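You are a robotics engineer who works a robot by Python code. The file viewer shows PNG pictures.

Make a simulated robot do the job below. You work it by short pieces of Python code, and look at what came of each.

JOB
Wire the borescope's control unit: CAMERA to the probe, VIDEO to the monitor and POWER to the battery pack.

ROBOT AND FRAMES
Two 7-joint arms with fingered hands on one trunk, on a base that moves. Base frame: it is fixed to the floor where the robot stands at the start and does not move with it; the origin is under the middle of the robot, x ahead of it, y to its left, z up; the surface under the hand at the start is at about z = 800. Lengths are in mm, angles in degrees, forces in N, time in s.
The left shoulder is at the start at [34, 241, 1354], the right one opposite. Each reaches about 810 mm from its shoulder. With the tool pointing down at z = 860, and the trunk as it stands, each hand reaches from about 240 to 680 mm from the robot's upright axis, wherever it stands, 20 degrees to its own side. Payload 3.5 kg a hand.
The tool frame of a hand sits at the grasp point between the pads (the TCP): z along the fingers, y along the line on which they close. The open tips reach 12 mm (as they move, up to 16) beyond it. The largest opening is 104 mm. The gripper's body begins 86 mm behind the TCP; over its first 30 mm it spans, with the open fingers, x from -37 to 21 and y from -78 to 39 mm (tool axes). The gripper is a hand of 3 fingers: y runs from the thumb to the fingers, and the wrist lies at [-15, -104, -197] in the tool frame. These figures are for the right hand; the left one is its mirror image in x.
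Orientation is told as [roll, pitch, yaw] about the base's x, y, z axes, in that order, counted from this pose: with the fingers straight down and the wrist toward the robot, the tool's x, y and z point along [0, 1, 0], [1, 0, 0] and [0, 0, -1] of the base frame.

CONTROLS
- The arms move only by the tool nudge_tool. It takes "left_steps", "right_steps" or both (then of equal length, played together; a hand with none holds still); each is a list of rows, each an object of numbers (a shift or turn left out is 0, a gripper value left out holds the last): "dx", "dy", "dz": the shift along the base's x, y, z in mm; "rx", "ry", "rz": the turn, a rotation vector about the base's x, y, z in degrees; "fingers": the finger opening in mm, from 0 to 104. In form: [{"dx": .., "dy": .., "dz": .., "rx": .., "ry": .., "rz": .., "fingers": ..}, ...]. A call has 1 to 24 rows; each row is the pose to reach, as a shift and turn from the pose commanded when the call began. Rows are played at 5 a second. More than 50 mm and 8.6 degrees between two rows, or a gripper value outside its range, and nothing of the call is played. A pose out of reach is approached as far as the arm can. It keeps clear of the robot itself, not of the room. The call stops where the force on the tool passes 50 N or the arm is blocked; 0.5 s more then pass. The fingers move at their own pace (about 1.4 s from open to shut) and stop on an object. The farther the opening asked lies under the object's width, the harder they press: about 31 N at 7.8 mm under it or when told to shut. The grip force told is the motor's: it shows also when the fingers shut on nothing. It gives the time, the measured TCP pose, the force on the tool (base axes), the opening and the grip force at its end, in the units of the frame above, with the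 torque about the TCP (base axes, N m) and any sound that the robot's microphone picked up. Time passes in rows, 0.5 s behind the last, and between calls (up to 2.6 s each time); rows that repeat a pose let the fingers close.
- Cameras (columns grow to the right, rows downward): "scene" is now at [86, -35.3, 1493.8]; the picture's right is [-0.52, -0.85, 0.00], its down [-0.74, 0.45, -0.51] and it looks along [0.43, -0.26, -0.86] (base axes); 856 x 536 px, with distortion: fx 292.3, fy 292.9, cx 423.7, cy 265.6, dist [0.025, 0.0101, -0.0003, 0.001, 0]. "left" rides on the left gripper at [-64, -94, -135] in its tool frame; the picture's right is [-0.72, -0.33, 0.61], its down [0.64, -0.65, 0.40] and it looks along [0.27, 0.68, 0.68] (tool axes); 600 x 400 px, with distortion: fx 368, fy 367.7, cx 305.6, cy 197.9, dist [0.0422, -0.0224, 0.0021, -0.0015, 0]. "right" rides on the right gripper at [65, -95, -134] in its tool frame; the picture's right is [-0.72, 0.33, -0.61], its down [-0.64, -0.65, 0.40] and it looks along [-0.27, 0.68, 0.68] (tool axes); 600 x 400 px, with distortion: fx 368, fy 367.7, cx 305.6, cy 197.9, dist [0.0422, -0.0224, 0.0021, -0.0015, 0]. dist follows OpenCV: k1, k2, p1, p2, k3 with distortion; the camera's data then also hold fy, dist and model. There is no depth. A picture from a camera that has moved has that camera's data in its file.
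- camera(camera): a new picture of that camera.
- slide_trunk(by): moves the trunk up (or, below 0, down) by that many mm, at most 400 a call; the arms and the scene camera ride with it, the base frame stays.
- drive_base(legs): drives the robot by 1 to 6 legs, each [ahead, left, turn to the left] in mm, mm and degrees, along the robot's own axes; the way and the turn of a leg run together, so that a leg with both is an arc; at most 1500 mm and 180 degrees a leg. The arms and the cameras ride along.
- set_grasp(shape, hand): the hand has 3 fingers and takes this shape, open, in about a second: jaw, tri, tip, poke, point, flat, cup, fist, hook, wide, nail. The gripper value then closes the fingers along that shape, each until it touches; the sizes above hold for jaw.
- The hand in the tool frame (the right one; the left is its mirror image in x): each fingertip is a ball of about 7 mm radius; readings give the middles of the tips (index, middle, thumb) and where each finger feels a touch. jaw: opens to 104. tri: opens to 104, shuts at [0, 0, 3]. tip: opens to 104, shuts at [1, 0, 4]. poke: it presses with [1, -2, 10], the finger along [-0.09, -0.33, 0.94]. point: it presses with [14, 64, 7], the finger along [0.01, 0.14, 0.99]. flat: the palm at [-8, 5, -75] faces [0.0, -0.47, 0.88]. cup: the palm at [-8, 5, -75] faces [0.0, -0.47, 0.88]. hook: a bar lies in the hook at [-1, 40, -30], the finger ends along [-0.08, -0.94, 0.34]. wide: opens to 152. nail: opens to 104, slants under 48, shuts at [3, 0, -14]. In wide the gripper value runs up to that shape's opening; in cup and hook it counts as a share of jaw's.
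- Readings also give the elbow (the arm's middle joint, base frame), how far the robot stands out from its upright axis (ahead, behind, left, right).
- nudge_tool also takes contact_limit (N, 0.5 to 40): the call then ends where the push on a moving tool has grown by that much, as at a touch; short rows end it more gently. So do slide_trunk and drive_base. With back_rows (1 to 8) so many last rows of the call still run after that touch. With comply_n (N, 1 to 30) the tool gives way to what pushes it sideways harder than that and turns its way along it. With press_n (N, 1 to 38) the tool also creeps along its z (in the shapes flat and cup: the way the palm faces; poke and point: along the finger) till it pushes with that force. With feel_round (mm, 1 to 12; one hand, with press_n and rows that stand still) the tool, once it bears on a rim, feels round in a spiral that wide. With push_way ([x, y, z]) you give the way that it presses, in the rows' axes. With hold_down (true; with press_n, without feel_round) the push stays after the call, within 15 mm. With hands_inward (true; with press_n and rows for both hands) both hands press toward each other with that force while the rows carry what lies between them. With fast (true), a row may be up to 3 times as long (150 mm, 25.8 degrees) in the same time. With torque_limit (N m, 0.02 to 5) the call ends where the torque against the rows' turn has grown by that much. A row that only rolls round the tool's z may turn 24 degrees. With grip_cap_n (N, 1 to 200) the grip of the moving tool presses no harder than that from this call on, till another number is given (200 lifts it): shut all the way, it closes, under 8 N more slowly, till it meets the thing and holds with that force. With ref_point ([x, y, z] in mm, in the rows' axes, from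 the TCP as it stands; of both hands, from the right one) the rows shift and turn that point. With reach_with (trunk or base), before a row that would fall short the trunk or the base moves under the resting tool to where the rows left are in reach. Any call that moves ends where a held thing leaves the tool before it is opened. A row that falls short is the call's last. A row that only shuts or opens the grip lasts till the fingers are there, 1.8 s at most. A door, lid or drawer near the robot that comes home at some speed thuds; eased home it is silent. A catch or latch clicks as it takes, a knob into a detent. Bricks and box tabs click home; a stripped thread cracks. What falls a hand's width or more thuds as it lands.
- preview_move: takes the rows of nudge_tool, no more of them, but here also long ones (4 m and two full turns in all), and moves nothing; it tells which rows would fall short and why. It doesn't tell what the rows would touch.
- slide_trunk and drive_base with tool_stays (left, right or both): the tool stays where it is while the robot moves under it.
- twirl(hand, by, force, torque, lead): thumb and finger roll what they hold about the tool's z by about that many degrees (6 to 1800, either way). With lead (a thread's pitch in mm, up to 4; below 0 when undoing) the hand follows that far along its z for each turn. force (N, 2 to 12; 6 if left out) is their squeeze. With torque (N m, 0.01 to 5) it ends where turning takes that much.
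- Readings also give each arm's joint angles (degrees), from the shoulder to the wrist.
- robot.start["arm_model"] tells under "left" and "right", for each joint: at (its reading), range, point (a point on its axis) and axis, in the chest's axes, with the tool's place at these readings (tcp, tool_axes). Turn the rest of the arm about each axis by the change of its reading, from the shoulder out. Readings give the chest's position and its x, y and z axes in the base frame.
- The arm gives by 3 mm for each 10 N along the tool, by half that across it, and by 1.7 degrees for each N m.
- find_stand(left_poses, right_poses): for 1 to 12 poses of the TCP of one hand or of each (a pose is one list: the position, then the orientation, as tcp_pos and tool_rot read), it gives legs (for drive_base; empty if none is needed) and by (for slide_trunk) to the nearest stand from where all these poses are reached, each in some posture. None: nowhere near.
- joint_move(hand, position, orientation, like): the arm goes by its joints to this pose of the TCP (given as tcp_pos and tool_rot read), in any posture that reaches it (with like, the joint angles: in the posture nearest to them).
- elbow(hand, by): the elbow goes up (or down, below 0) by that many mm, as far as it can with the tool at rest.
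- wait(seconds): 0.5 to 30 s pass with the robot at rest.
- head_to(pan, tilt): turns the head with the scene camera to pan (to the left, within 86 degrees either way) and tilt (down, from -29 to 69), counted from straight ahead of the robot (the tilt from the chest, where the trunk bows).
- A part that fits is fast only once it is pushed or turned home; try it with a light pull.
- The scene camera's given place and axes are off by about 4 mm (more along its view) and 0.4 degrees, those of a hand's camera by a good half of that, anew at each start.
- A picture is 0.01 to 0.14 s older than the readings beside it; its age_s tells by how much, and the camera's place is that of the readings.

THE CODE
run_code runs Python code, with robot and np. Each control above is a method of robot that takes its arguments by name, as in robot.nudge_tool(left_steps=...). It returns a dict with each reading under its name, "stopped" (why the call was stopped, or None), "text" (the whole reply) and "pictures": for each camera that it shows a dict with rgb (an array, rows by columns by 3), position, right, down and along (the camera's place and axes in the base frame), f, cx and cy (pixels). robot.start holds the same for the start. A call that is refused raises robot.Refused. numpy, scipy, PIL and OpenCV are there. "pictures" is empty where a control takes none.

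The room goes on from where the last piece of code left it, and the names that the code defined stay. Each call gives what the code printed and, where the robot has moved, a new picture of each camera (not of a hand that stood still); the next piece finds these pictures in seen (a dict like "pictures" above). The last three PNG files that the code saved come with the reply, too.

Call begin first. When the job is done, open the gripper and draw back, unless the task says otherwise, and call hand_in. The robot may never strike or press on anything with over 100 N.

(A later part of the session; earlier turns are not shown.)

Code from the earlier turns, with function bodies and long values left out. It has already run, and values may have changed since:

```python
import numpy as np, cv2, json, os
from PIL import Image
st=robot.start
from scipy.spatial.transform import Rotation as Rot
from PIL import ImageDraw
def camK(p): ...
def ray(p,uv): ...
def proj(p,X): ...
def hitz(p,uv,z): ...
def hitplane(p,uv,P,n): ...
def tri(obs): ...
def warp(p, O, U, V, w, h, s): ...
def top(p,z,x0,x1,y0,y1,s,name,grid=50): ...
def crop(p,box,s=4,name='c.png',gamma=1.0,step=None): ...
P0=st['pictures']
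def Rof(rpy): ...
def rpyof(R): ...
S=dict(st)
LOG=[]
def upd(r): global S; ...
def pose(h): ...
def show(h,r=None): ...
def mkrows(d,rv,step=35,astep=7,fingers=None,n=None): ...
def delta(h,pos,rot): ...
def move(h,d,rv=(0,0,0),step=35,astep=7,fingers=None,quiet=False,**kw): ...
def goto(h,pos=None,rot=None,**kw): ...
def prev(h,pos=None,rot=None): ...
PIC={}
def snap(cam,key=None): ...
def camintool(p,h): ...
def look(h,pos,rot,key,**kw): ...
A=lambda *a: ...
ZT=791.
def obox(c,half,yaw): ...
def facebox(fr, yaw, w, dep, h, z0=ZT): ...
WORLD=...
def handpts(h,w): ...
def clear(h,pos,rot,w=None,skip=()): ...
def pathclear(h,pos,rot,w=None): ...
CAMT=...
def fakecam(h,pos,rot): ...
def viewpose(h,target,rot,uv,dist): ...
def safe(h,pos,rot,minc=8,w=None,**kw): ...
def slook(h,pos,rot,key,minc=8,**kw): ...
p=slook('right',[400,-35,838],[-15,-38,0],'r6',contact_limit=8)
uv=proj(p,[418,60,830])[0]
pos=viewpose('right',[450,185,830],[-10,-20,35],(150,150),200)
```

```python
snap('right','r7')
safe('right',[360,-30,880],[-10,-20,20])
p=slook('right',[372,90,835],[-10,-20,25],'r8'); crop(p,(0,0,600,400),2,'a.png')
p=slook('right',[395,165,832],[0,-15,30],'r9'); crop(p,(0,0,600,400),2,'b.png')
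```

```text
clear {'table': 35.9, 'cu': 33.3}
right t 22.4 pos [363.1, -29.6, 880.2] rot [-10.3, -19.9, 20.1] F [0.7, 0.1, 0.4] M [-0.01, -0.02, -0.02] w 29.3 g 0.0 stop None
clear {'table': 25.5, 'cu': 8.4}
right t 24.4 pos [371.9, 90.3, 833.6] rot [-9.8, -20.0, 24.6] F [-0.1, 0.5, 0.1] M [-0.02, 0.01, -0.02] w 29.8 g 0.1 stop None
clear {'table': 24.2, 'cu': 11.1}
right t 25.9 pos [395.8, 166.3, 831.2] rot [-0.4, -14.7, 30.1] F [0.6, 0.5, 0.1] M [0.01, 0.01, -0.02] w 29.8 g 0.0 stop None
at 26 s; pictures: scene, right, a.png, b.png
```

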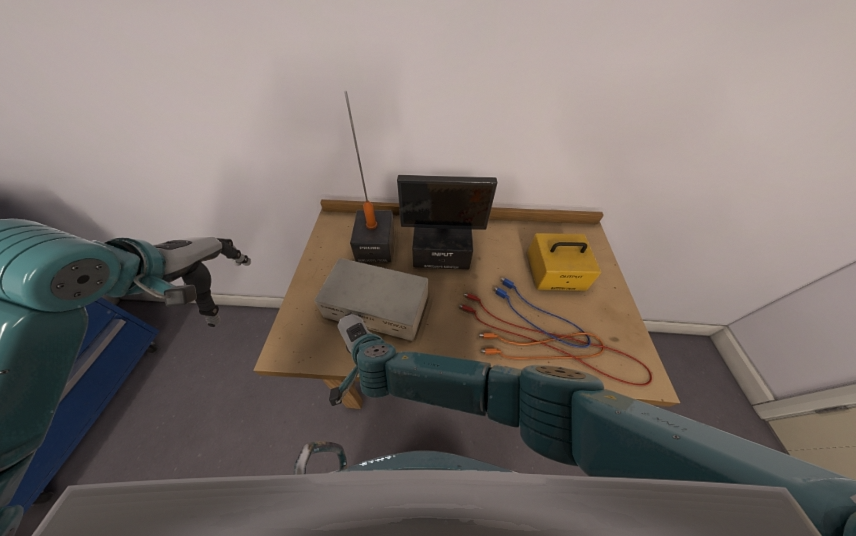

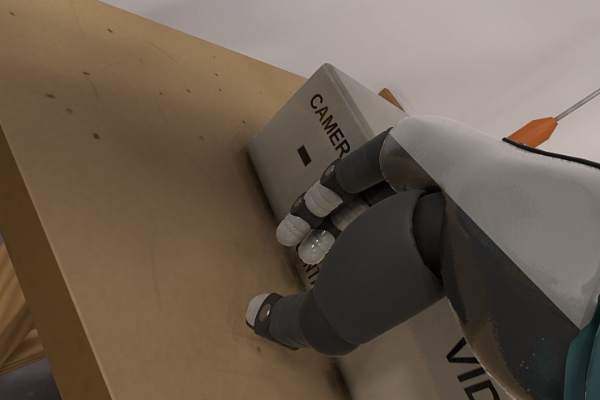

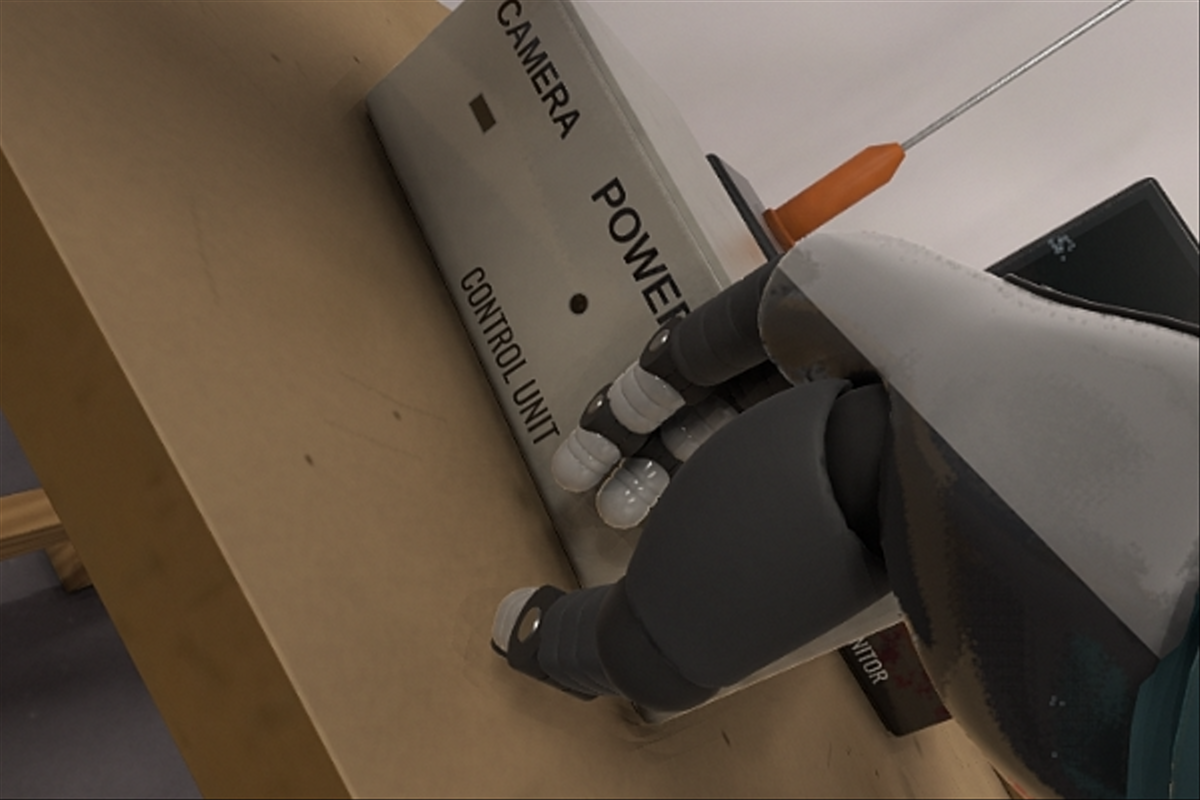

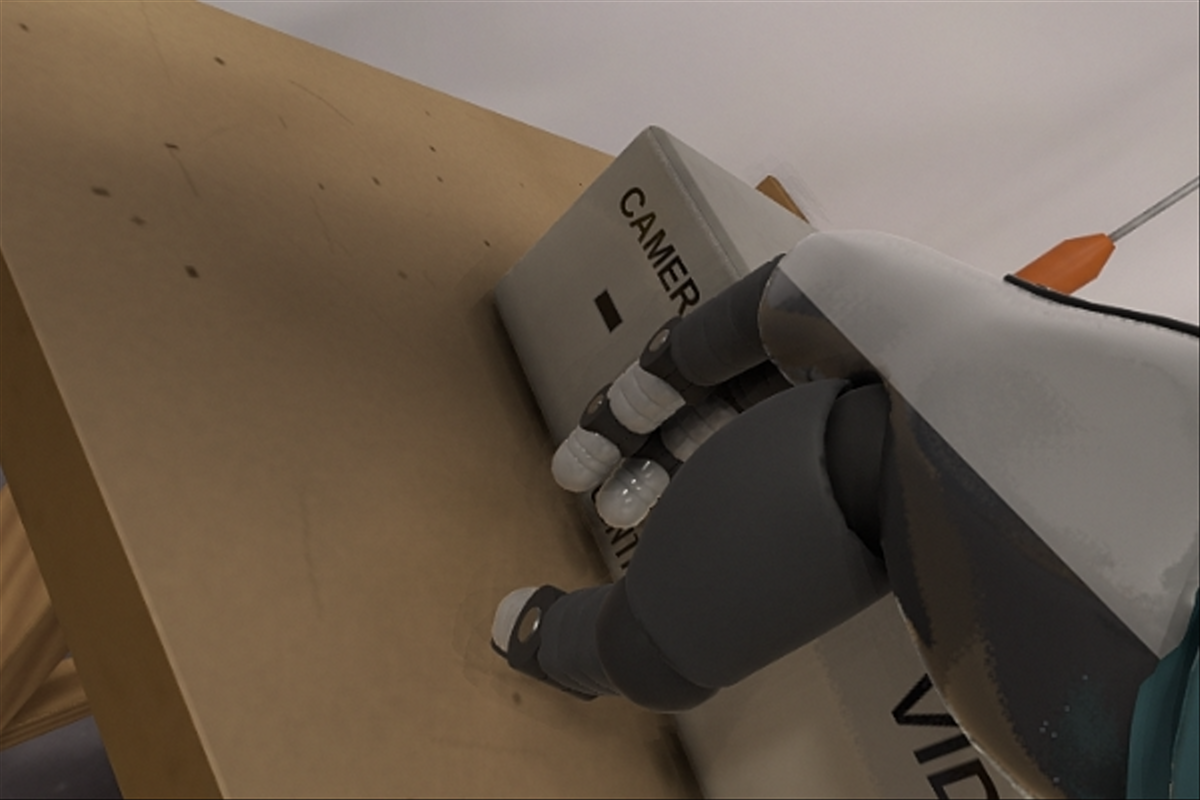

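```python
move('right',[-30,0,10])
move('right',[0,-40,110])
goto('right',[360,-120,960],[0,0,30])
upd(robot.wait(seconds=0.5))
s2=snap('scene','s2')
a=np.array(crop(PIC['s1'],(300,230,480,360),6,None)); b=np.array(crop(s2,(300,230,480,360),6,None))
Image.fromarray(np.dstack([a[...,1],b[...,1],b[...,1]])*1).point(lambda v:min(255,v*1.5)).save('a.png')
snap('right','r10')
for l in LOG[-12:]: print(l['t'],l['right_tcp_pos'],l['right_fingertips'],[ (k,l[k]) for k in l if 'touch' in k or 'sound' in k])
```

```text
right t 27.1 pos [365.5, 165.0, 842.5] rot [-0.1, -14.8, 30.0] F [0.6, 0.3, 0.6] M [-0.04, 0.0, 0.02] w 29.8 g 0.0 stop None
right t 28.5 pos [364.8, 125.1, 950.1] rot [-0.1, -14.7, 30.1] F [-1.2, -0.6, 1.2] M [0.03, -0.04, 0.0] w 29.8 g 0.1 stop None
right t 30.5 pos [360.2, -118.2, 960.4] rot [-0.1, -0.2, 30.0] F [-0.8, 1.1, -0.3] M [-0.03, -0.01, 0.0] w 29.8 g 0.1 stop None
19.8 [398.7, -35.6, 840.2] [[5.6, 21.9, 3.4], [-11.4, 22.1, 3.9], [0.2, -23.6, 2.9]] []
20.3 [399.0, -36.1, 840.3] [[5.6, 21.9, 3.4], [-11.4, 22.1, 3.9], [0.2, -23.6, 2.9]] []
21.1 [368.5, -35.0, 847.2] [[5.6, 21.9, 3.4], [-11.4, 22.1, 3.9], [0.2, -23.6, 2.9]] []
22.4 [363.1, -29.6, 880.2] [[5.6, 21.9, 3.4], [-11.4, 22.1, 3.9], [0.2, -23.6, 2.9]] []
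24.4 [371.9, 90.3, 833.6] [[5.6, 21.9, 3.4], [-10.0, 22.3, 3.5], [0.2, -23.6, 2.9]] []
24.9 [371.8, 89.3, 834.6] [[5.6, 21.9, 3.4], [-10.0, 22.3, 3.5], [0.2, -23.6, 2.9]] []
25.9 [395.8, 166.3, 831.2] [[5.6, 21.9, 3.4], [-10.0, 22.3, 3.5], [0.2, -23.6, 2.9]] []
26.4 [395.8, 165.9, 831.6] [[5.6, 21.9, 3.4], [-10.0, 22.3, 3.5], [0.2, -23.6, 2.9]] []
27.1 [365.5, 165.0, 842.5] [[5.6, 21.9, 3.4], [-10.0, 22.3, 3.5], [0.2, -23.6, 2.9]] []
28.5 [364.8, 125.1, 950.1] [[5.6, 21.9, 3.4], [-10.0, 22.3, 3.5], [0.2, -23.6, 2.9]] []
30.5 [360.2, -118.2, 960.4] [[5.6, 21.9, 3.4], [-10.0, 22.3, 3.5], [0.2, -23.6, 2.9]] []
31.0 [360.2, -118.1, 960.1] [[5.6, 21.9, 3.4], [-10.0, 22.3, 3.5], [0.2, -23.6, 2.9]] []
at 31 s; pictures: scene, right, a.png
```

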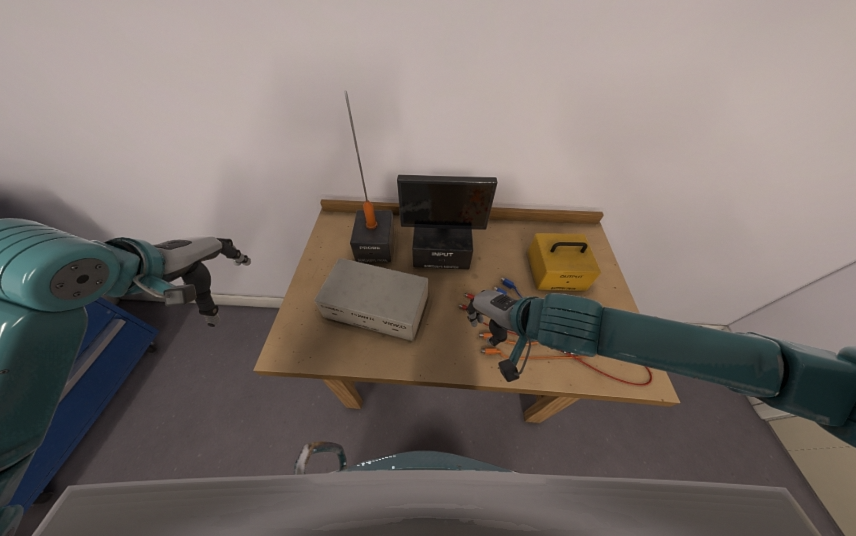

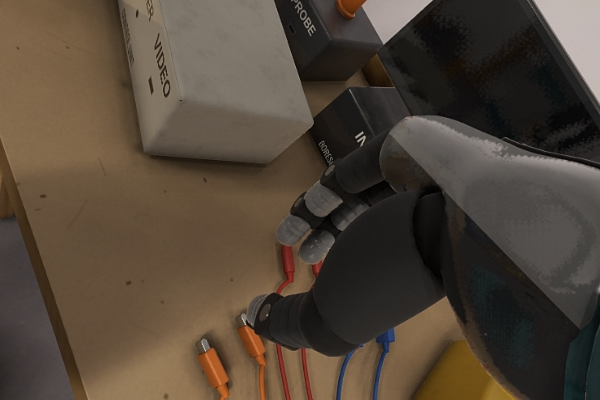

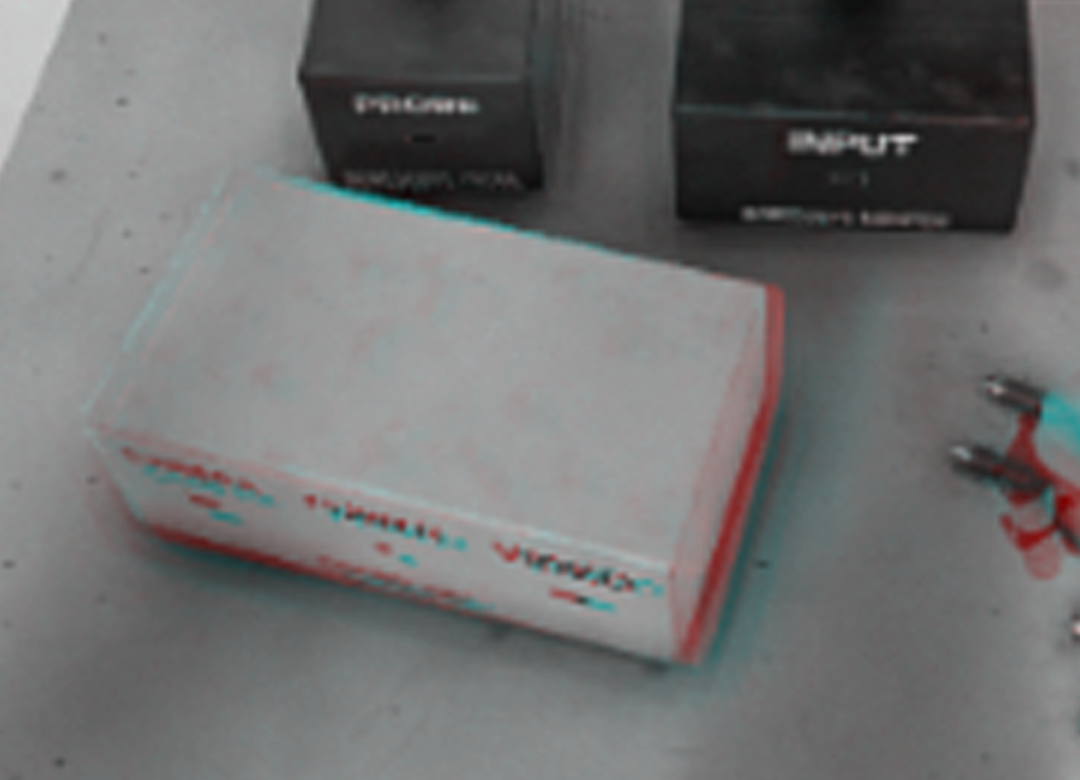

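```python
for k in ['r%d'%i for i in range(1,11)]:
    t,M=camintool(PIC[k],'right'); print(k,t,Rot.from_matrix(M@np.linalg.inv(camintool(PIC['r1'],'right')[1])).as_rotvec(degrees=True))
def specks(p,z=ZT,s=2.0,x0=280,x1=840,y0=-560,y1=380):
    g=warp(p,[x1,y1,z],[0,-1,0],[-1,0,0],y1-y0,x1-x0,s).astype(np.float32)
    r,gg,b=g[...,0]+1,g[...,1]+1,g[...,2]+1
    wood=((r/gg>1.12)&(r/gg<1.45)&(gg/b>1.2)&(gg/b<1.75)&(r>45)).astype(np.uint8)
    wood=cv2.morphologyEx(wood,cv2.MORPH_CLOSE,np.ones((5,5),np.uint8))
    wood=cv2.erode(wood,np.ones((21,21),np.uint8))
    L=np.log(g.sum(2)+3)
    D=cv2.GaussianBlur(L,(0,0),7)-cv2.GaussianBlur(L,(0,0),1.8)
    mx=(D==cv2.dilate(D,np.ones((15,15),np.uint8)))&(D>0.06)&(wood>0)
    out=[]
    for j,i in zip(*np.nonzero(mx)):
        if min(i,j)<8 or j>D.shape[0]-9 or i>D.shape[1]-9: continue
        w=np.maximum(D[j-7:j+8,i-7:i+8]-0.5*D[j,i],0)
        if w[0].max()+w[-1].max()+w[:,0].max()+w[:,-1].max()>0: continue
        jj,ii=np.mgrid[-7:8,-7:8]
        X=A(x1-(j+(w*jj).sum()/w.sum())/s,y1-(i+(w*ii).sum()/w.sum())/s,z)
        if np.linalg.norm(X-p['position'])>600: continue
        if X[0]<315+0.07*X[1]+8: continue
        out.append((X,proj(p,X)[0],float(D[j,i])))
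    return out
PIC['r0']=P0['right']; PIC['r0']['state']={k:v for k,v in st.items() if k!='pictures'}
PIC['l0']=P0['left']; PIC['l0']['state']=PIC['r0']['state']
SP={k:specks(PIC[k]) for k in ['r%d'%i for i in range(0,11)]+['l0']}
import matplotlib; matplotlib.use('Agg')
```

```text
r1 [  64.77  -96.29 -134.4 ] [-0. -0.  0.]
r2 [  64.87  -95.19 -133.8 ] [-0.04 -0.07  0.05]
r3 [  66.47  -97.18 -133.7 ] [-0.02  0.03 -0.07]
r4 [  65.51  -95.27 -133.07] [ 0.   -0.08  0.12]
r5 [  63.97  -96.63 -133.26] [-0.11 -0.1  -0.08]
r6 [  65.29  -96.65 -134.41] [-0.11 -0.06  0.09]
r7 [  64.36  -94.39 -133.72] [ 0.05  0.02 -0.13]
r8 [  64.72  -96.01 -133.92] [-0.09  0.18  0.02]
r9 [  65.49  -96.15 -135.47] [ 0.08 -0.1   0.04]
r10 [  64.3   -96.31 -134.86] [ 0.1  -0.09 -0.08]
Traceback (most recent call last):
  File "code14", line 27, in <module>
    import matplotlib; matplotlib.use('Agg')
    ^^^^^^^^^^^^^^^^^
ModuleNotFoundError: No module named 'matplotlib'
at 31 s; pictures: none, as the robot has not moved
```

```python
from scipy.optimize import least_squares
print({k:len(v) for k,v in SP.items()})
def cluster(SP,keys,rad=5):
    cl=[]
    for k in keys:
        for X,uv,d in SP[k]:
            best=None
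            for c in cl:
                dd=np.linalg.norm(np.mean([o[1] for o in c],0)-X)
                if dd<rad and k not in [o[0] for o in c] and (best is None or dd<best[0]): best=(dd,c)
            if best: best[1].append((k,X,uv))
            else: cl.append([(k,X,uv)])
    return [c for c in cl if len(c)>=2]
keys=['r%d'%i for i in [4,3,1,2,10,5,0,6,7,8,9]]
CL=cluster(SP,keys,5)
for c in CL: print(np.mean([o[1] for o in c],0),[o[0] for o in c])
def adj(p,t,w,src='cam',h='right',dt=np.zeros(3),dw=np.zeros(3)):
    # t,w: mount correction in camera axes; dt,dw: per picture correction in base axes
    if src=='cam': K,d,R,c=camK(p)
    else:
        s=p['state']; K,d,R,c=camK(fakecam(h,s[h+'_tcp_pos'],s[h+'_tool_rot']))
    c2=c+R.T@t+dt; R2=Rot.from_rotvec(w,degrees=True).as_matrix()@R@Rot.from_rotvec(dw,degrees=True).as_matrix().T
    q=dict(p); q.update(position=c2,right=R2[0],down=R2[1],along=R2[2]); return q
def ba(CL,keys,src,st_=0.5,sw=0.08,h='right'):
    n=len(keys)
    x0=np.r_[np.zeros(6),ZT,np.zeros(6*n),np.concatenate([np.mean([o[1] for o in c],0)[:2] for c in CL])]
    def res(x):
        cams={k:adj(PIC[k],x[:3],x[3:6],src,h,x[7+6*i:10+6*i],x[10+6*i:13+6*i]) for i,k in enumerate(keys)}
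        P=x[7+6*n:].reshape(-1,2); r=[]
        for k in keys:
            idx=[(j,o[2]) for j,c in enumerate(CL) for o in c if o[0]==k]
            if idx: r.append(((proj(cams[k],np.c_[P[[j for j,_ in idx]],np.full(len(idx),x[6])])-np.array([u for _,u in idx]))/0.4).ravel())
        e=x[7:7+6*n].reshape(n,6)
        return np.concatenate(r+[(e[:,:3]/st_).ravel(),(e[:,3:]/sw).ravel(),x[:3]/3,x[3:6]/0.5])
    o=least_squares(res,x0,loss='soft_l1'); C=np.linalg.inv(o.jac.T@o.jac)
    print(src,'cost',o.cost,'t',o.x[:3],'w',o.x[3:6],'z',o.x[6],'sd',np.sqrt(np.diag(C))[:7]); return o
o1=ba(CL,keys,'cam'); print(o1.x[7:7+66].reshape(-1,6))
o2=ba(CL,keys,'tcp'); print(o2.x[7:7+66].reshape(-1,6))
```

```text
{'r0': 16, 'r1': 16, 'r2': 16, 'r3': 17, 'r4': 9, 'r5': 8, 'r6': 5, 'r7': 6, 'r8': 8, 'r9': 14, 'r10': 8, 'l0': 5}
[ 752.56 -314.62  791.  ] ['r4', 'r3', 'r1', 'r2']
[ 575.65 -115.1   791.  ] ['r4', 'r3', 'r1', 'r2', 'r0']
[ 570.19 -100.53  791.  ] ['r4', 'r1']
[451.95  -8.93 791.  ] ['r4', 'r10']
[ 430.04 -108.1   791.  ] ['r4', 'r3', 'r10', 'r5']
[ 819.25 -237.59  791.  ] ['r3', 'r1', 'r2']
[ 808.15 -205.89  791.  ] ['r3', 'r1', 'r2']
[ 807.4  -220.16  791.  ] ['r3', 'r1', 'r2']
[ 803.32 -332.31  791.  ] ['r3', 'r1', 'r2']
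[ 786.18 -170.46  791.  ] ['r3', 'r1']
[ 769.76 -254.    791.  ] ['r3', 'r1', 'r2']
[ 748.18 -238.81  791.  ] ['r3', 'r1', 'r2']
[ 636.3 -221.1  791. ] ['r3', 'r1', 'r2', 'r5', 'r0']
[ 500.39 -485.    791.  ] ['r3', 'r0']
[ 387.9  -239.55  791.  ] ['r3', 'r0']
[ 557.85 -472.57  791.  ] ['r1', 'r2', 'r0']
[ 544.15 -447.46  791.  ] ['r1', 'r2', 'r0']
[ 410.51 -226.14  791.  ] ['r1', 'r0']
[ 478.49 -304.41  791.  ] ['r2', 'r0']
[ 476.67 -272.47  791.  ] ['r2', 'r0']
[408.81 -10.06 791.  ] ['r10', 'r5']
[385.23 143.12 791.  ] ['r10', 'r5']
[359.21 -77.27 791.  ] ['r10', 'r5']
[349.42 -74.4  791.  ] ['r10', 'r5']
[347.77 140.06 791.  ] ['r10', 'r5']
[459.58 -11.64 791.  ] ['r7', 'r8']
[498.75 294.33 791.  ] ['r8', 'r9']
[440.46 277.47 791.  ] ['r8', 'r9']
[390.35 143.4  791.  ] ['r8', 'r9']
cam cost 14.900917518348768 t [ 4.35 -0.78 -4.2 ] w [-0.04 -0.19 -0.14] z 798.2127605321522 sd [2.5  1.57 1.9  0.18 0.12 0.14 2.91]
[[ 0.13 -0.02  0.44  0.   -0.07 -0.02]
 [ 0.24 -0.99  0.11 -0.08 -0.02 -0.03]
 [ 0.13 -0.08 -0.16 -0.01  0.01  0.02]
 [-0.38  0.88 -0.45  0.06  0.07  0.01]
 [-0.37  0.36 -0.07  0.04  0.06  0.05]
 [ 0.25 -0.08 -0.02 -0.   -0.02 -0.  ]
 [-0.1  -0.1   0.09 -0.01 -0.   -0.02]
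 [ 0.    0.    0.    0.   -0.   -0.  ]
 [ 0.16  0.32  0.13  0.01 -0.02  0.03]
 [-0.53 -0.21 -0.09 -0.    0.03 -0.02]
 [ 0.23 -0.07  0.01 -0.01 -0.01 -0.02]]
tcp cost 15.504214432865176 t [ 4.16  1.69 -5.76] w [ 0.14 -0.28 -0.27] z 798.8895270237749 sd [2.56 1.65 1.96 0.18 0.12 0.15 3.02]
[[ 0.1   0.28  0.19  0.02 -0.04  0.04]
 [-0.42  0.08  0.01  0.   -0.   -0.04]
 [ 0.05 -0.34  0.06 -0.03  0.   -0.02]
 [ 0.16  0.28 -0.54  0.02  0.03  0.03]
 [-0.3  -0.01  0.25  0.03  0.02  0.01]
 [ 0.65 -0.18 -0.21 -0.02 -0.01 -0.01]
 [-0.12 -0.12 -0.03 -0.02  0.02 -0.  ]
 [ 0.    0.    0.    0.    0.    0.  ]
 [ 0.25  0.16  0.45 -0.   -0.05  0.02]
 [-0.45  0.23 -0.52  0.    0.13  0.03]
 [ 0.11 -0.5   0.15 -0.   -0.03 -0.06]]
at 31 s; pictures: none, as the robot has not moved
```

```python
p=PIC['r10']; s=p['state']
def drawtips(p,h,cam,box,sc,name):
    s=p['state']; t=np.array(s[h+'_tcp_pos']); R=Rof(s[h+'_tool_rot'])
    im=crop(p,box,sc,None,gamma=0.7); d=ImageDraw.Draw(im)
    for f in s[h+'_fingertips']:
        X=t+R@np.array(f); uv=(proj(cam,X)[0]-box[:2])*sc; r=7*368/np.dot(X-cam['position'],cam['along'])*sc
        d.ellipse([uv[0]-r,uv[1]-r,uv[0]+r,uv[1]+r],outline=(0,255,0))
    im.save(name)
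drawtips(p,'right',fakecam('right',s['right_tcp_pos'],s['right_tool_rot']),(220,170,380,350),5,'a.png')
drawtips(p,'right',adj(p,o2.x[:3],o2.x[3:6],'tcp'),(220,170,380,350),5,'b.png')
goto('right',[355,-75,850],[0,0,30])
r=move('right',[0,0,-55],step=3,contact_limit=2.5); print(r['text'])
```

```text
right t 32.2 pos [355.5, -75.9, 851.0] rot [0.0, -0.1, 30.0] F [0.2, -0.1, -0.6] M [0.0, 0.01, -0.02] w 29.8 g 0.1 stop None
right t 35.9 pos [356.8, -75.6, 813.2] rot [0.0, -0.2, 30.0] F [-0.4, 0.2, 0.8] M [-0.01, 0.01, -0.02] w 30.0 g 0.1 stop stopped in row 16 (right hand): the force on the tool changed by as much as was asked; the commanded pose now lies on the row's line, as far along as the tool got
t: 35.9
left_tcp_pos: [379.0, 329.5, 1081.2]
left_tool_rot: [-0.1, 0.0, 0.0]
left_wrist_force: [0.9, -0.5, -0.3]
left_moment: [0.0, 0.03, 0.03]
left_width: 103.5
left_gripper_force: 0.0
left_shape: jaw
left_fingertips: [[-5.7, 57.9, 2.3], [10.9, 59.0, 4.6], [0.3, -58.0, 2.4]]
left_joint angles: [2.1, 38.1, 8.1, 135.3, 35.0, -94.3, 21.1]
left_elbow: [59.3, 430.3, 1122.0]
right_tcp_pos: [356.8, -75.6, 813.2]
right_tool_rot: [0.0, -0.2, 30.0]
right_wrist_force: [-0.4, 0.2, 0.8]
right_moment: [-0.01, 0.01, -0.02]
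right_width: 30.0
right_gripper_force: 0.1
right_shape: jaw
right_fingertips: [[5.6, 21.9, 3.4], [-10.0, 22.3, 3.5], [0.2, -23.6, 2.9]]
right_touch: [[10.3, 23.0, 12.1], -, -]
right_joint angles: [31.3, 32.0, -82.4, 95.8, 2.4, -46.1, 57.4]
right_elbow: [169.0, -376.6, 1119.6]
right joints allow a turn about the tool's z of: [100.0, -50.0]
trunk travel left (down, up): [-450.0, 304.0]
robot x, y, heading: [0.4, -1.4, -0.3]
stands out: [457.0, 240.0, 503.0, 442.0]
chest position: [13.6, 0.1, 1356.5]
chest axes: [[0.9992, 0.0, -0.0388], [0.0, 1.0, 0.0], [0.0388, 0.0, 0.9992]]
head pan, tilt: [-0.1, 52.0]
stopped in row 16 (right hand): the force on the tool changed by as much as was asked; the commanded pose now lies on the row's line, as far along as the tool got
at 36 s; pictures: scene, right, a.png, b.png
```

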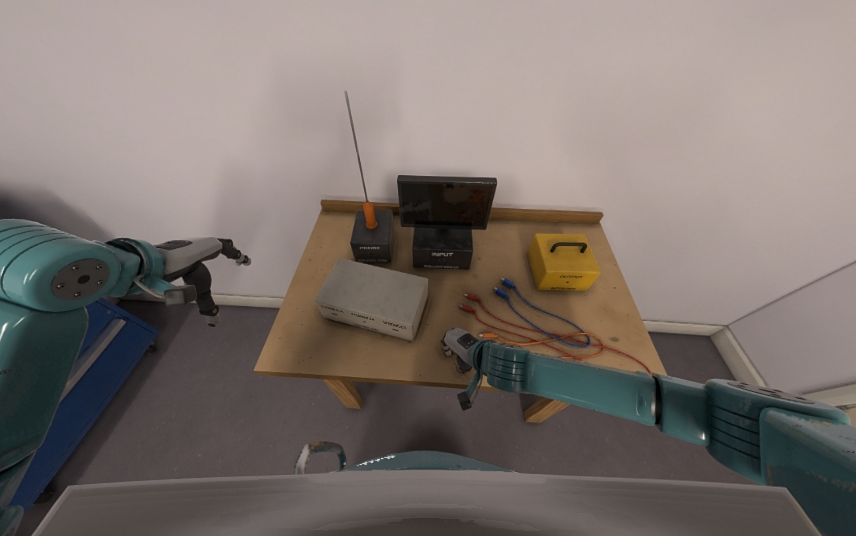

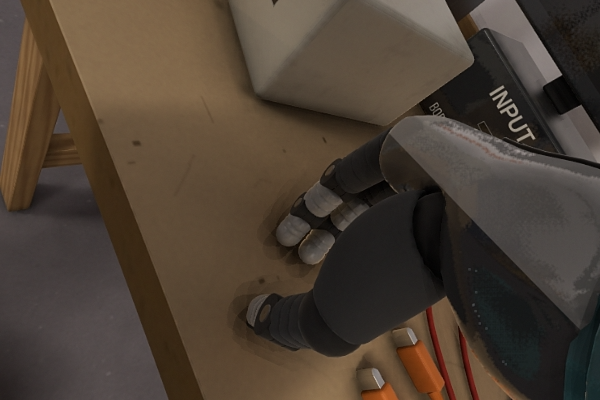

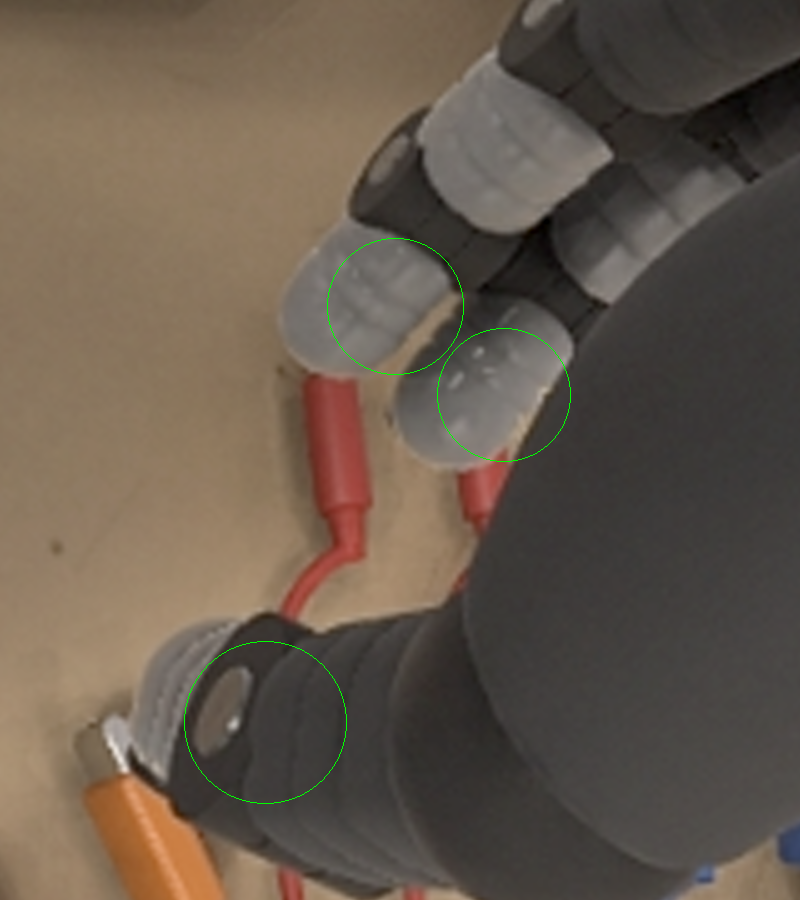

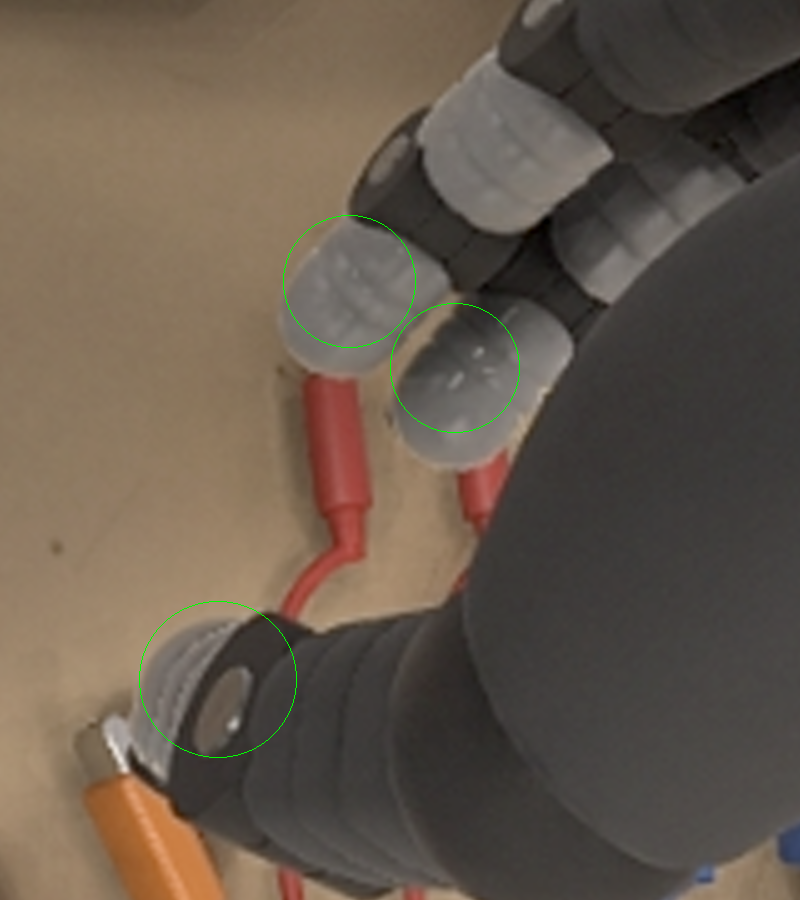

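```python
snap('right','r11')
move('right',[0,0,60])
ZT=800.5
def ba(CL,keys,src,st_=0.5,sw=0.08,h='right',free=[],intr=False,x00=None):
    # CL: table specks; free: list of [(key,uv),...] 3D points
    n=len(keys); m=len(CL)
    t0=np.zeros(6) if x00 is None else x00
    X0=[tri([(adj(PIC[k],t0[:3],t0[3:6],src,h),uv) for k,uv in f])[0] for f in free]
    x0=np.r_[t0[:6],0,np.zeros(6*n),np.concatenate([np.mean([o[1] for o in c],0)[:2] for c in CL]),np.ravel(X0)]
    ob={k:([(j,o[2]) for j,c in enumerate(CL) for o in c if o[0]==k]+[(m+j,uv) for j,f in enumerate(free) for kk,uv in f if kk==k]) for k in keys}
    def res(x):
        P=np.r_[np.c_[x[7+6*n:7+6*n+2*m].reshape(-1,2),np.full(m,ZT)],x[7+6*n+2*m:].reshape(-1,3)]; r=[]
        for i,k in enumerate(keys):
            if not ob[k]: continue
            c=adj(PIC[k],x[:3],x[3:6],src,h,x[7+6*i:10+6*i],x[10+6*i:13+6*i]); c['f']=368*(1+x[6]/100); c['fy']=367.7*(1+x[6]/100)
            r.append(((proj(c,P[[j for j,_ in ob[k]]])-np.array([u for _,u in ob[k]]))/0.4).ravel())
        e=x[7:7+6*n].reshape(n,6)
        return np.concatenate(r+[(e[:,:3]/st_).ravel(),(e[:,3:]/sw).ravel(),x[:3]/5,x[3:6]/0.5,[x[6]/(1 if intr else 0.001)]])
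    o=least_squares(res,x0,loss='soft_l1'); C=np.linalg.inv(o.jac.T@o.jac)
    o.free=o.x[7+6*n+2*m:].reshape(-1,3); o.specks=np.c_[o.x[7+6*n:7+6*n+2*m].reshape(-1,2),np.full(m,ZT)]; o.per=dict(zip(keys,o.x[7:7+6*n].reshape(n,6)))
    print(src,'cost',round(o.cost,1),'n',len(o.fun),'t',o.x[:3],'w',o.x[3:6],'f%',o.x[6].round(2),'sd',np.sqrt(np.diag(C))[:7]); return o
keys=['r%d'%i for i in [4,3,1,2,10,5,0,6,7,8,9]]
o2=ba(CL,keys,'tcp')
keys.append('r11')
SP={k:specks(adj(PIC[k],o2.x[:3],o2.x[3:6],'tcp'),ZT) for k in keys}
CL=cluster(SP,keys,3); print(len(CL),sum(len(c) for c in CL))
o1=ba(CL,keys,'cam'); o2=ba(CL,keys,'tcp'); o3=ba(CL,keys,'tcp',intr=True)
```

```text
right t 36.7 pos [355.3, -76.1, 872.5] rot [0.2, 0.1, 29.8] F [-0.2, 0.5, 0.2] M [-0.07, 0.03, 0.02] w 30.0 g 0.1 stop None
tcp cost 14.2 n 225 t [ 5.51  1.33 -6.7 ] w [ 0.17 -0.29 -0.31] f% -0.0 sd [1.62 1.29 0.84 0.18 0.12 0.14 0.  ]
26 82
cam cost 14.9 n 243 t [ 5.14 -1.21 -5.88] w [-0.06 -0.21 -0.14] f% -0.0 sd [1.04 0.99 0.64 0.14 0.09 0.09 0.  ]
tcp cost 14.5 n 243 t [ 4.83  0.66 -6.73] w [-0.01 -0.2  -0.15] f% -0.0 sd [1.09 1.05 0.65 0.14 0.09 0.1  0.  ]
tcp cost 14.5 n 243 t [ 4.94  0.73 -6.49] w [ 0.   -0.2  -0.16] f% -0.09 sd [1.15 1.08 1.05 0.14 0.09 0.1  0.31]
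at 37 s; pictures: scene, right
```

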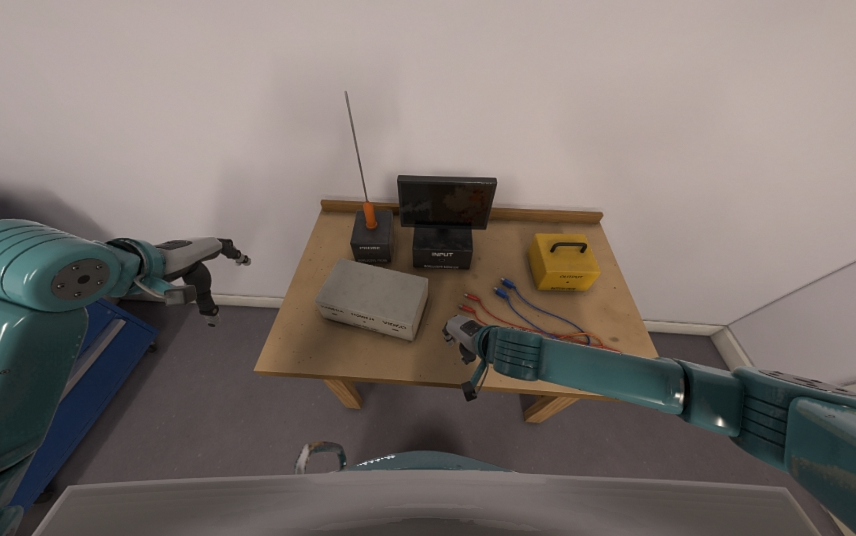

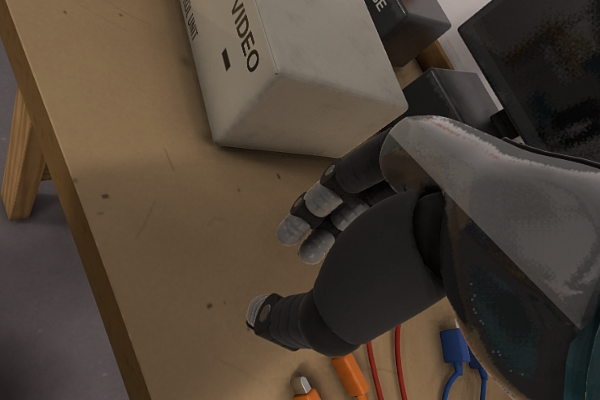

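```python
CAL={'right':{'cam':o1.x[:6].copy(),'tcp':o2.x[:6].copy()}}
def cal(p,h):
    if isinstance(p,str): p=PIC[p]
    a=adj(p,CAL[h]['cam'][:3],CAL[h]['cam'][3:],'cam',h); b=adj(p,CAL[h]['tcp'][:3],CAL[h]['tcp'][3:],'tcp',h)
    q=dict(a)
    for k in('position','right','down','along'): q[k]=(a[k]+b[k])/2
    return q
C={k:cal(k,'right') for k in keys}
T=lambda *o: tri([(C[k],np.array(uv,float)) for k,uv in o])
print('mon br',T(('r1',A(614,118)/3),('r2',A(392,64)/3),('r3',A(784,127)/3),('r0',A(397,168)/3)))
print('mon bl',hitz(C['r4'],A(483,165)/2,ZT+1))
print('mon tl',T(('r4',A(574,46)/2),('r10',(349,87)),('r11',(430,69))))
print('cu tbr',T(('r10',(313,122)),('r11',(473,60))))
print('cu bfr',hitz(C['r10'],(144,153),ZT),hitz(C['r11'],(256,96),ZT))
print('cu bbr',hitz(C['r10'],(268,165),ZT),hitz(C['r11'],(386,126),ZT))
print('cu bfl',hitz(C['r9'],A(495,296)/2,ZT),hitz(C['r8'],A(366,100)/2,ZT))
print('camera',T(('r8',A(483,113)/2),('r9',A(608,311)/2)))
print('probe br',hitz(C['r4'],A(452,55)/2,ZT))
print('bat bl, br',hitz(C['r0'],A(640,525)/3,ZT),hitz(C['r0'],A(848,708)/3,ZT))
crop(PIC['r10'],(100,0,420,200),4,'a.png',0.7)
top(C['r3'],ZT+6,330,640,-330,-40,4,'b.png',grid=20)
```

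```text
mon br (array([ 632.57, -135.51,  801.65]), [0.43, 0.5, 0.49, 0.39])
mon bl [637.08  28.62 801.5 ]
mon tl (array([712.01,  61.57, 829.99]), [20.16, 14.91, 27.6])
cu tbr (array([537.1 ,  -9.38, 888.03]), [0.3, 0.3])
cu bfr [406.46  26.98 800.5 ] [409.21  28.33 800.5 ]
cu bbr [539.07 -12.92 800.5 ] [545.13 -10.22 800.5 ]
cu bfl [475.18 261.88 800.5 ] [480.36 266.01 800.5 ]
camera (array([454.65, 220.27, 846.5 ]), [0.44, 0.44])
probe br [658.08 101.57 800.5 ]
bat bl, br [ 562.35 -322.81  800.5 ] [ 557.42 -458.94  800.5 ]
at 37 s; pictures: a.png, b.png
```

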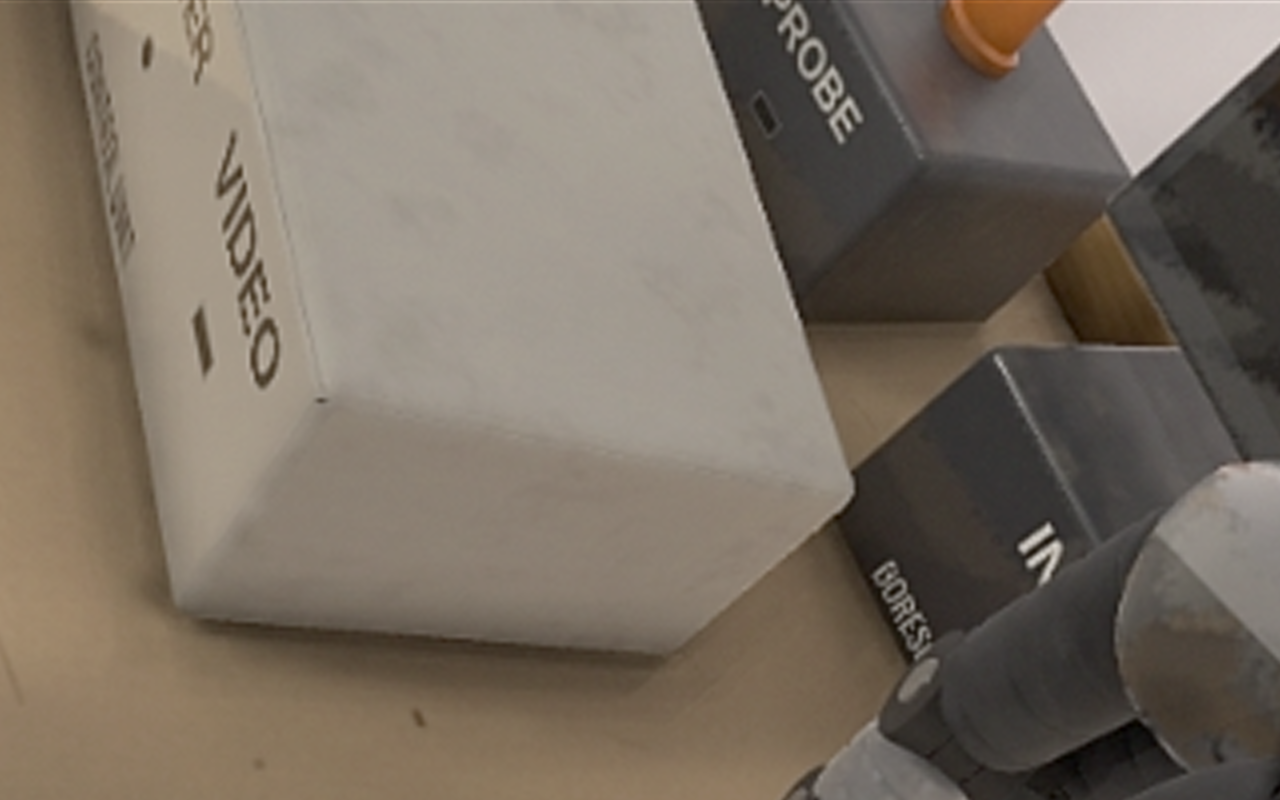

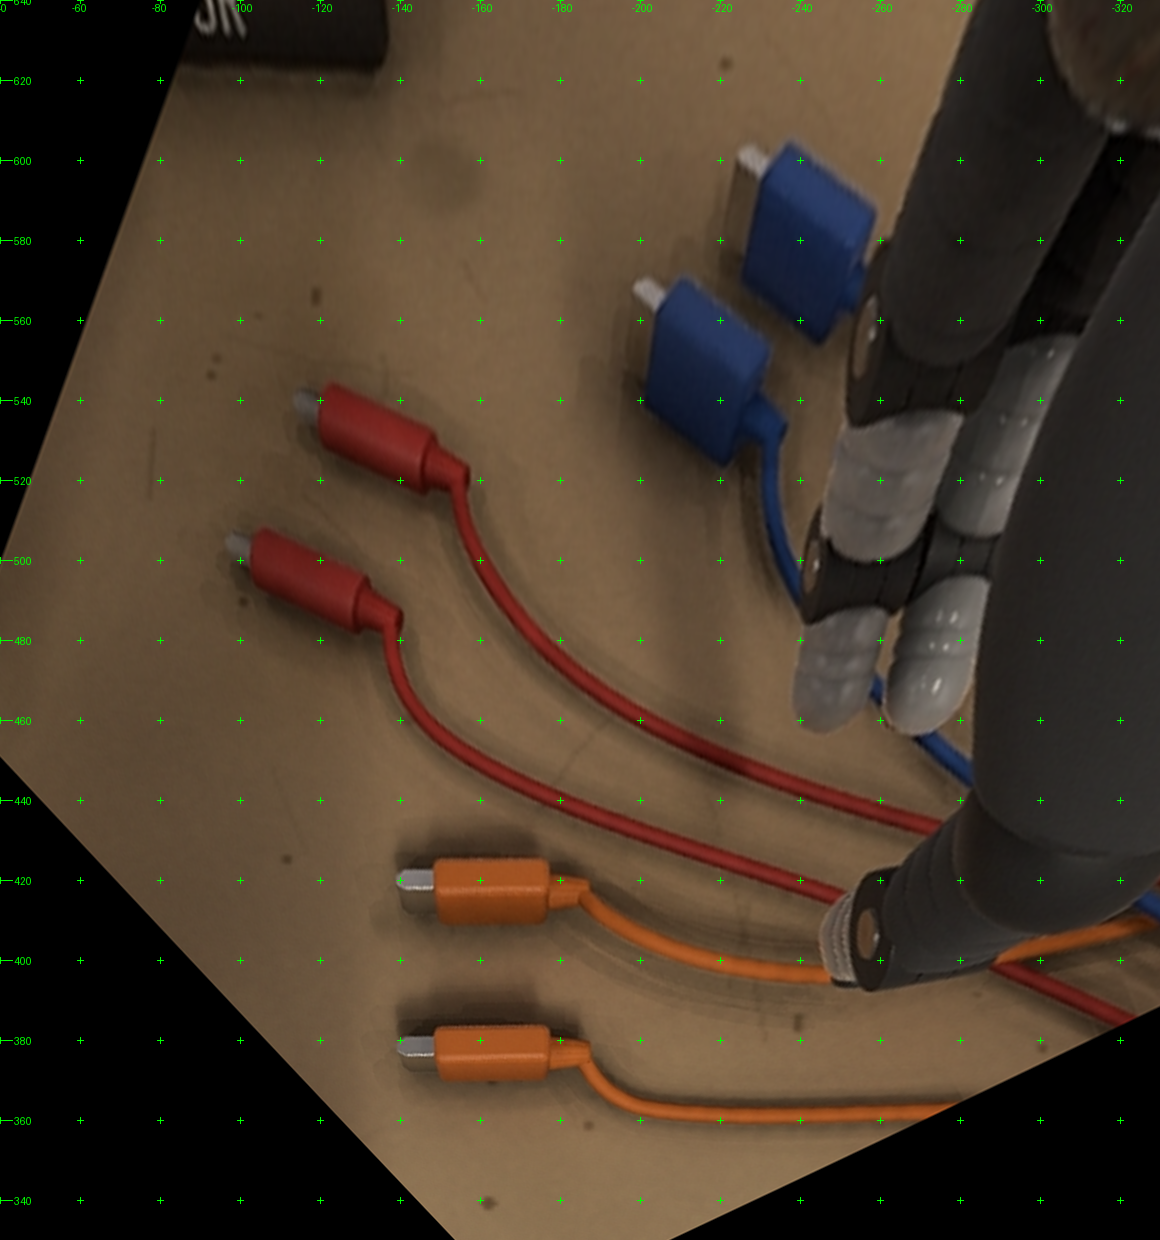

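```python
def setworld():
    WORLD.update({'table':obox([560,-90,ZT-15],[265,480,15],-4),
 'cu':facebox([403,25],-15,245,142,90,ZT),
 'mon':facebox([631,-137],-2,167,125,90,ZT),
 'screen':facebox([695,-175],-2,245,55,190,890),
 'probe':facebox([657,100],0,102,100,97,ZT),
 'rod':obox([708,152,1100],[20,20,250],0),
 'bat':facebox([555,-460],-2,138,100,135,ZT)})
setworld()
safe('right',[420,-110,960],[0,0,30],15)
p=slook('right',[570,-130,860],[0,-15,25],'r12',15); crop(p,(0,0,600,400),2,'a.png')
p=slook('right',[560,-170,850],[0,-20,65],'r13',15); crop(p,(0,0,600,400),2,'b.png')
safe('right',[520,-120,980],[0,0,50],15)
p=slook('right',[600,90,935],[0,0,50],'r14',15); crop(p,(0,0,600,400),2,'c.png')
```

```text
clear {'table': 59.9}
right t 38.0 pos [422.9, -110.8, 961.4] rot [0.2, 0.2, 30.1] F [0.3, -0.4, 0.1] M [0.02, 0.03, 0.0] w 30.0 g 0.0 stop None
clear {'table': 42.6, 'mon': 26.8}
right t 39.7 pos [567.6, -130.5, 859.2] rot [-0.2, -15.2, 25.1] F [1.0, 0.1, -0.2] M [0.02, 0.02, 0.02] w 30.0 g 0.1 stop None
clear {'table': 30.8, 'mon': 29.5, 'bat': 24.4}
right t 42.0 pos [560.3, -163.0, 851.0] rot [0.2, -19.5, 59.9] F [-0.4, 0.0, -0.4] M [0.01, -0.02, -0.03] w 30.0 g 0.2 stop None
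clear {'table': 32.0, 'mon': 43.2, 'bat': 36.5}
right t 47.3 pos [556.5, -132.3, 908.2] rot [11.2, -8.5, 61.9] F [0.8, 0.8, -0.3] M [-0.01, -0.02, 0.01] w 29.7 g 0.0 stop stopped in row 5 (right hand): the arm was blocked; the commanded pose is now the measured one
clear {'cu': 33.8, 'mon': 35.5, 'probe': 40.1, 'rod': 49.2}
right t 48.0 pos [561.3, -122.4, 909.9] rot [11.0, -8.2, 61.4] F [-0.4, -0.1, 0.1] M [0.01, -0.03, 0.0] w 29.7 g 0.1 stop None
at 49 s; pictures: scene, right, a.png, b.png, c.png
```

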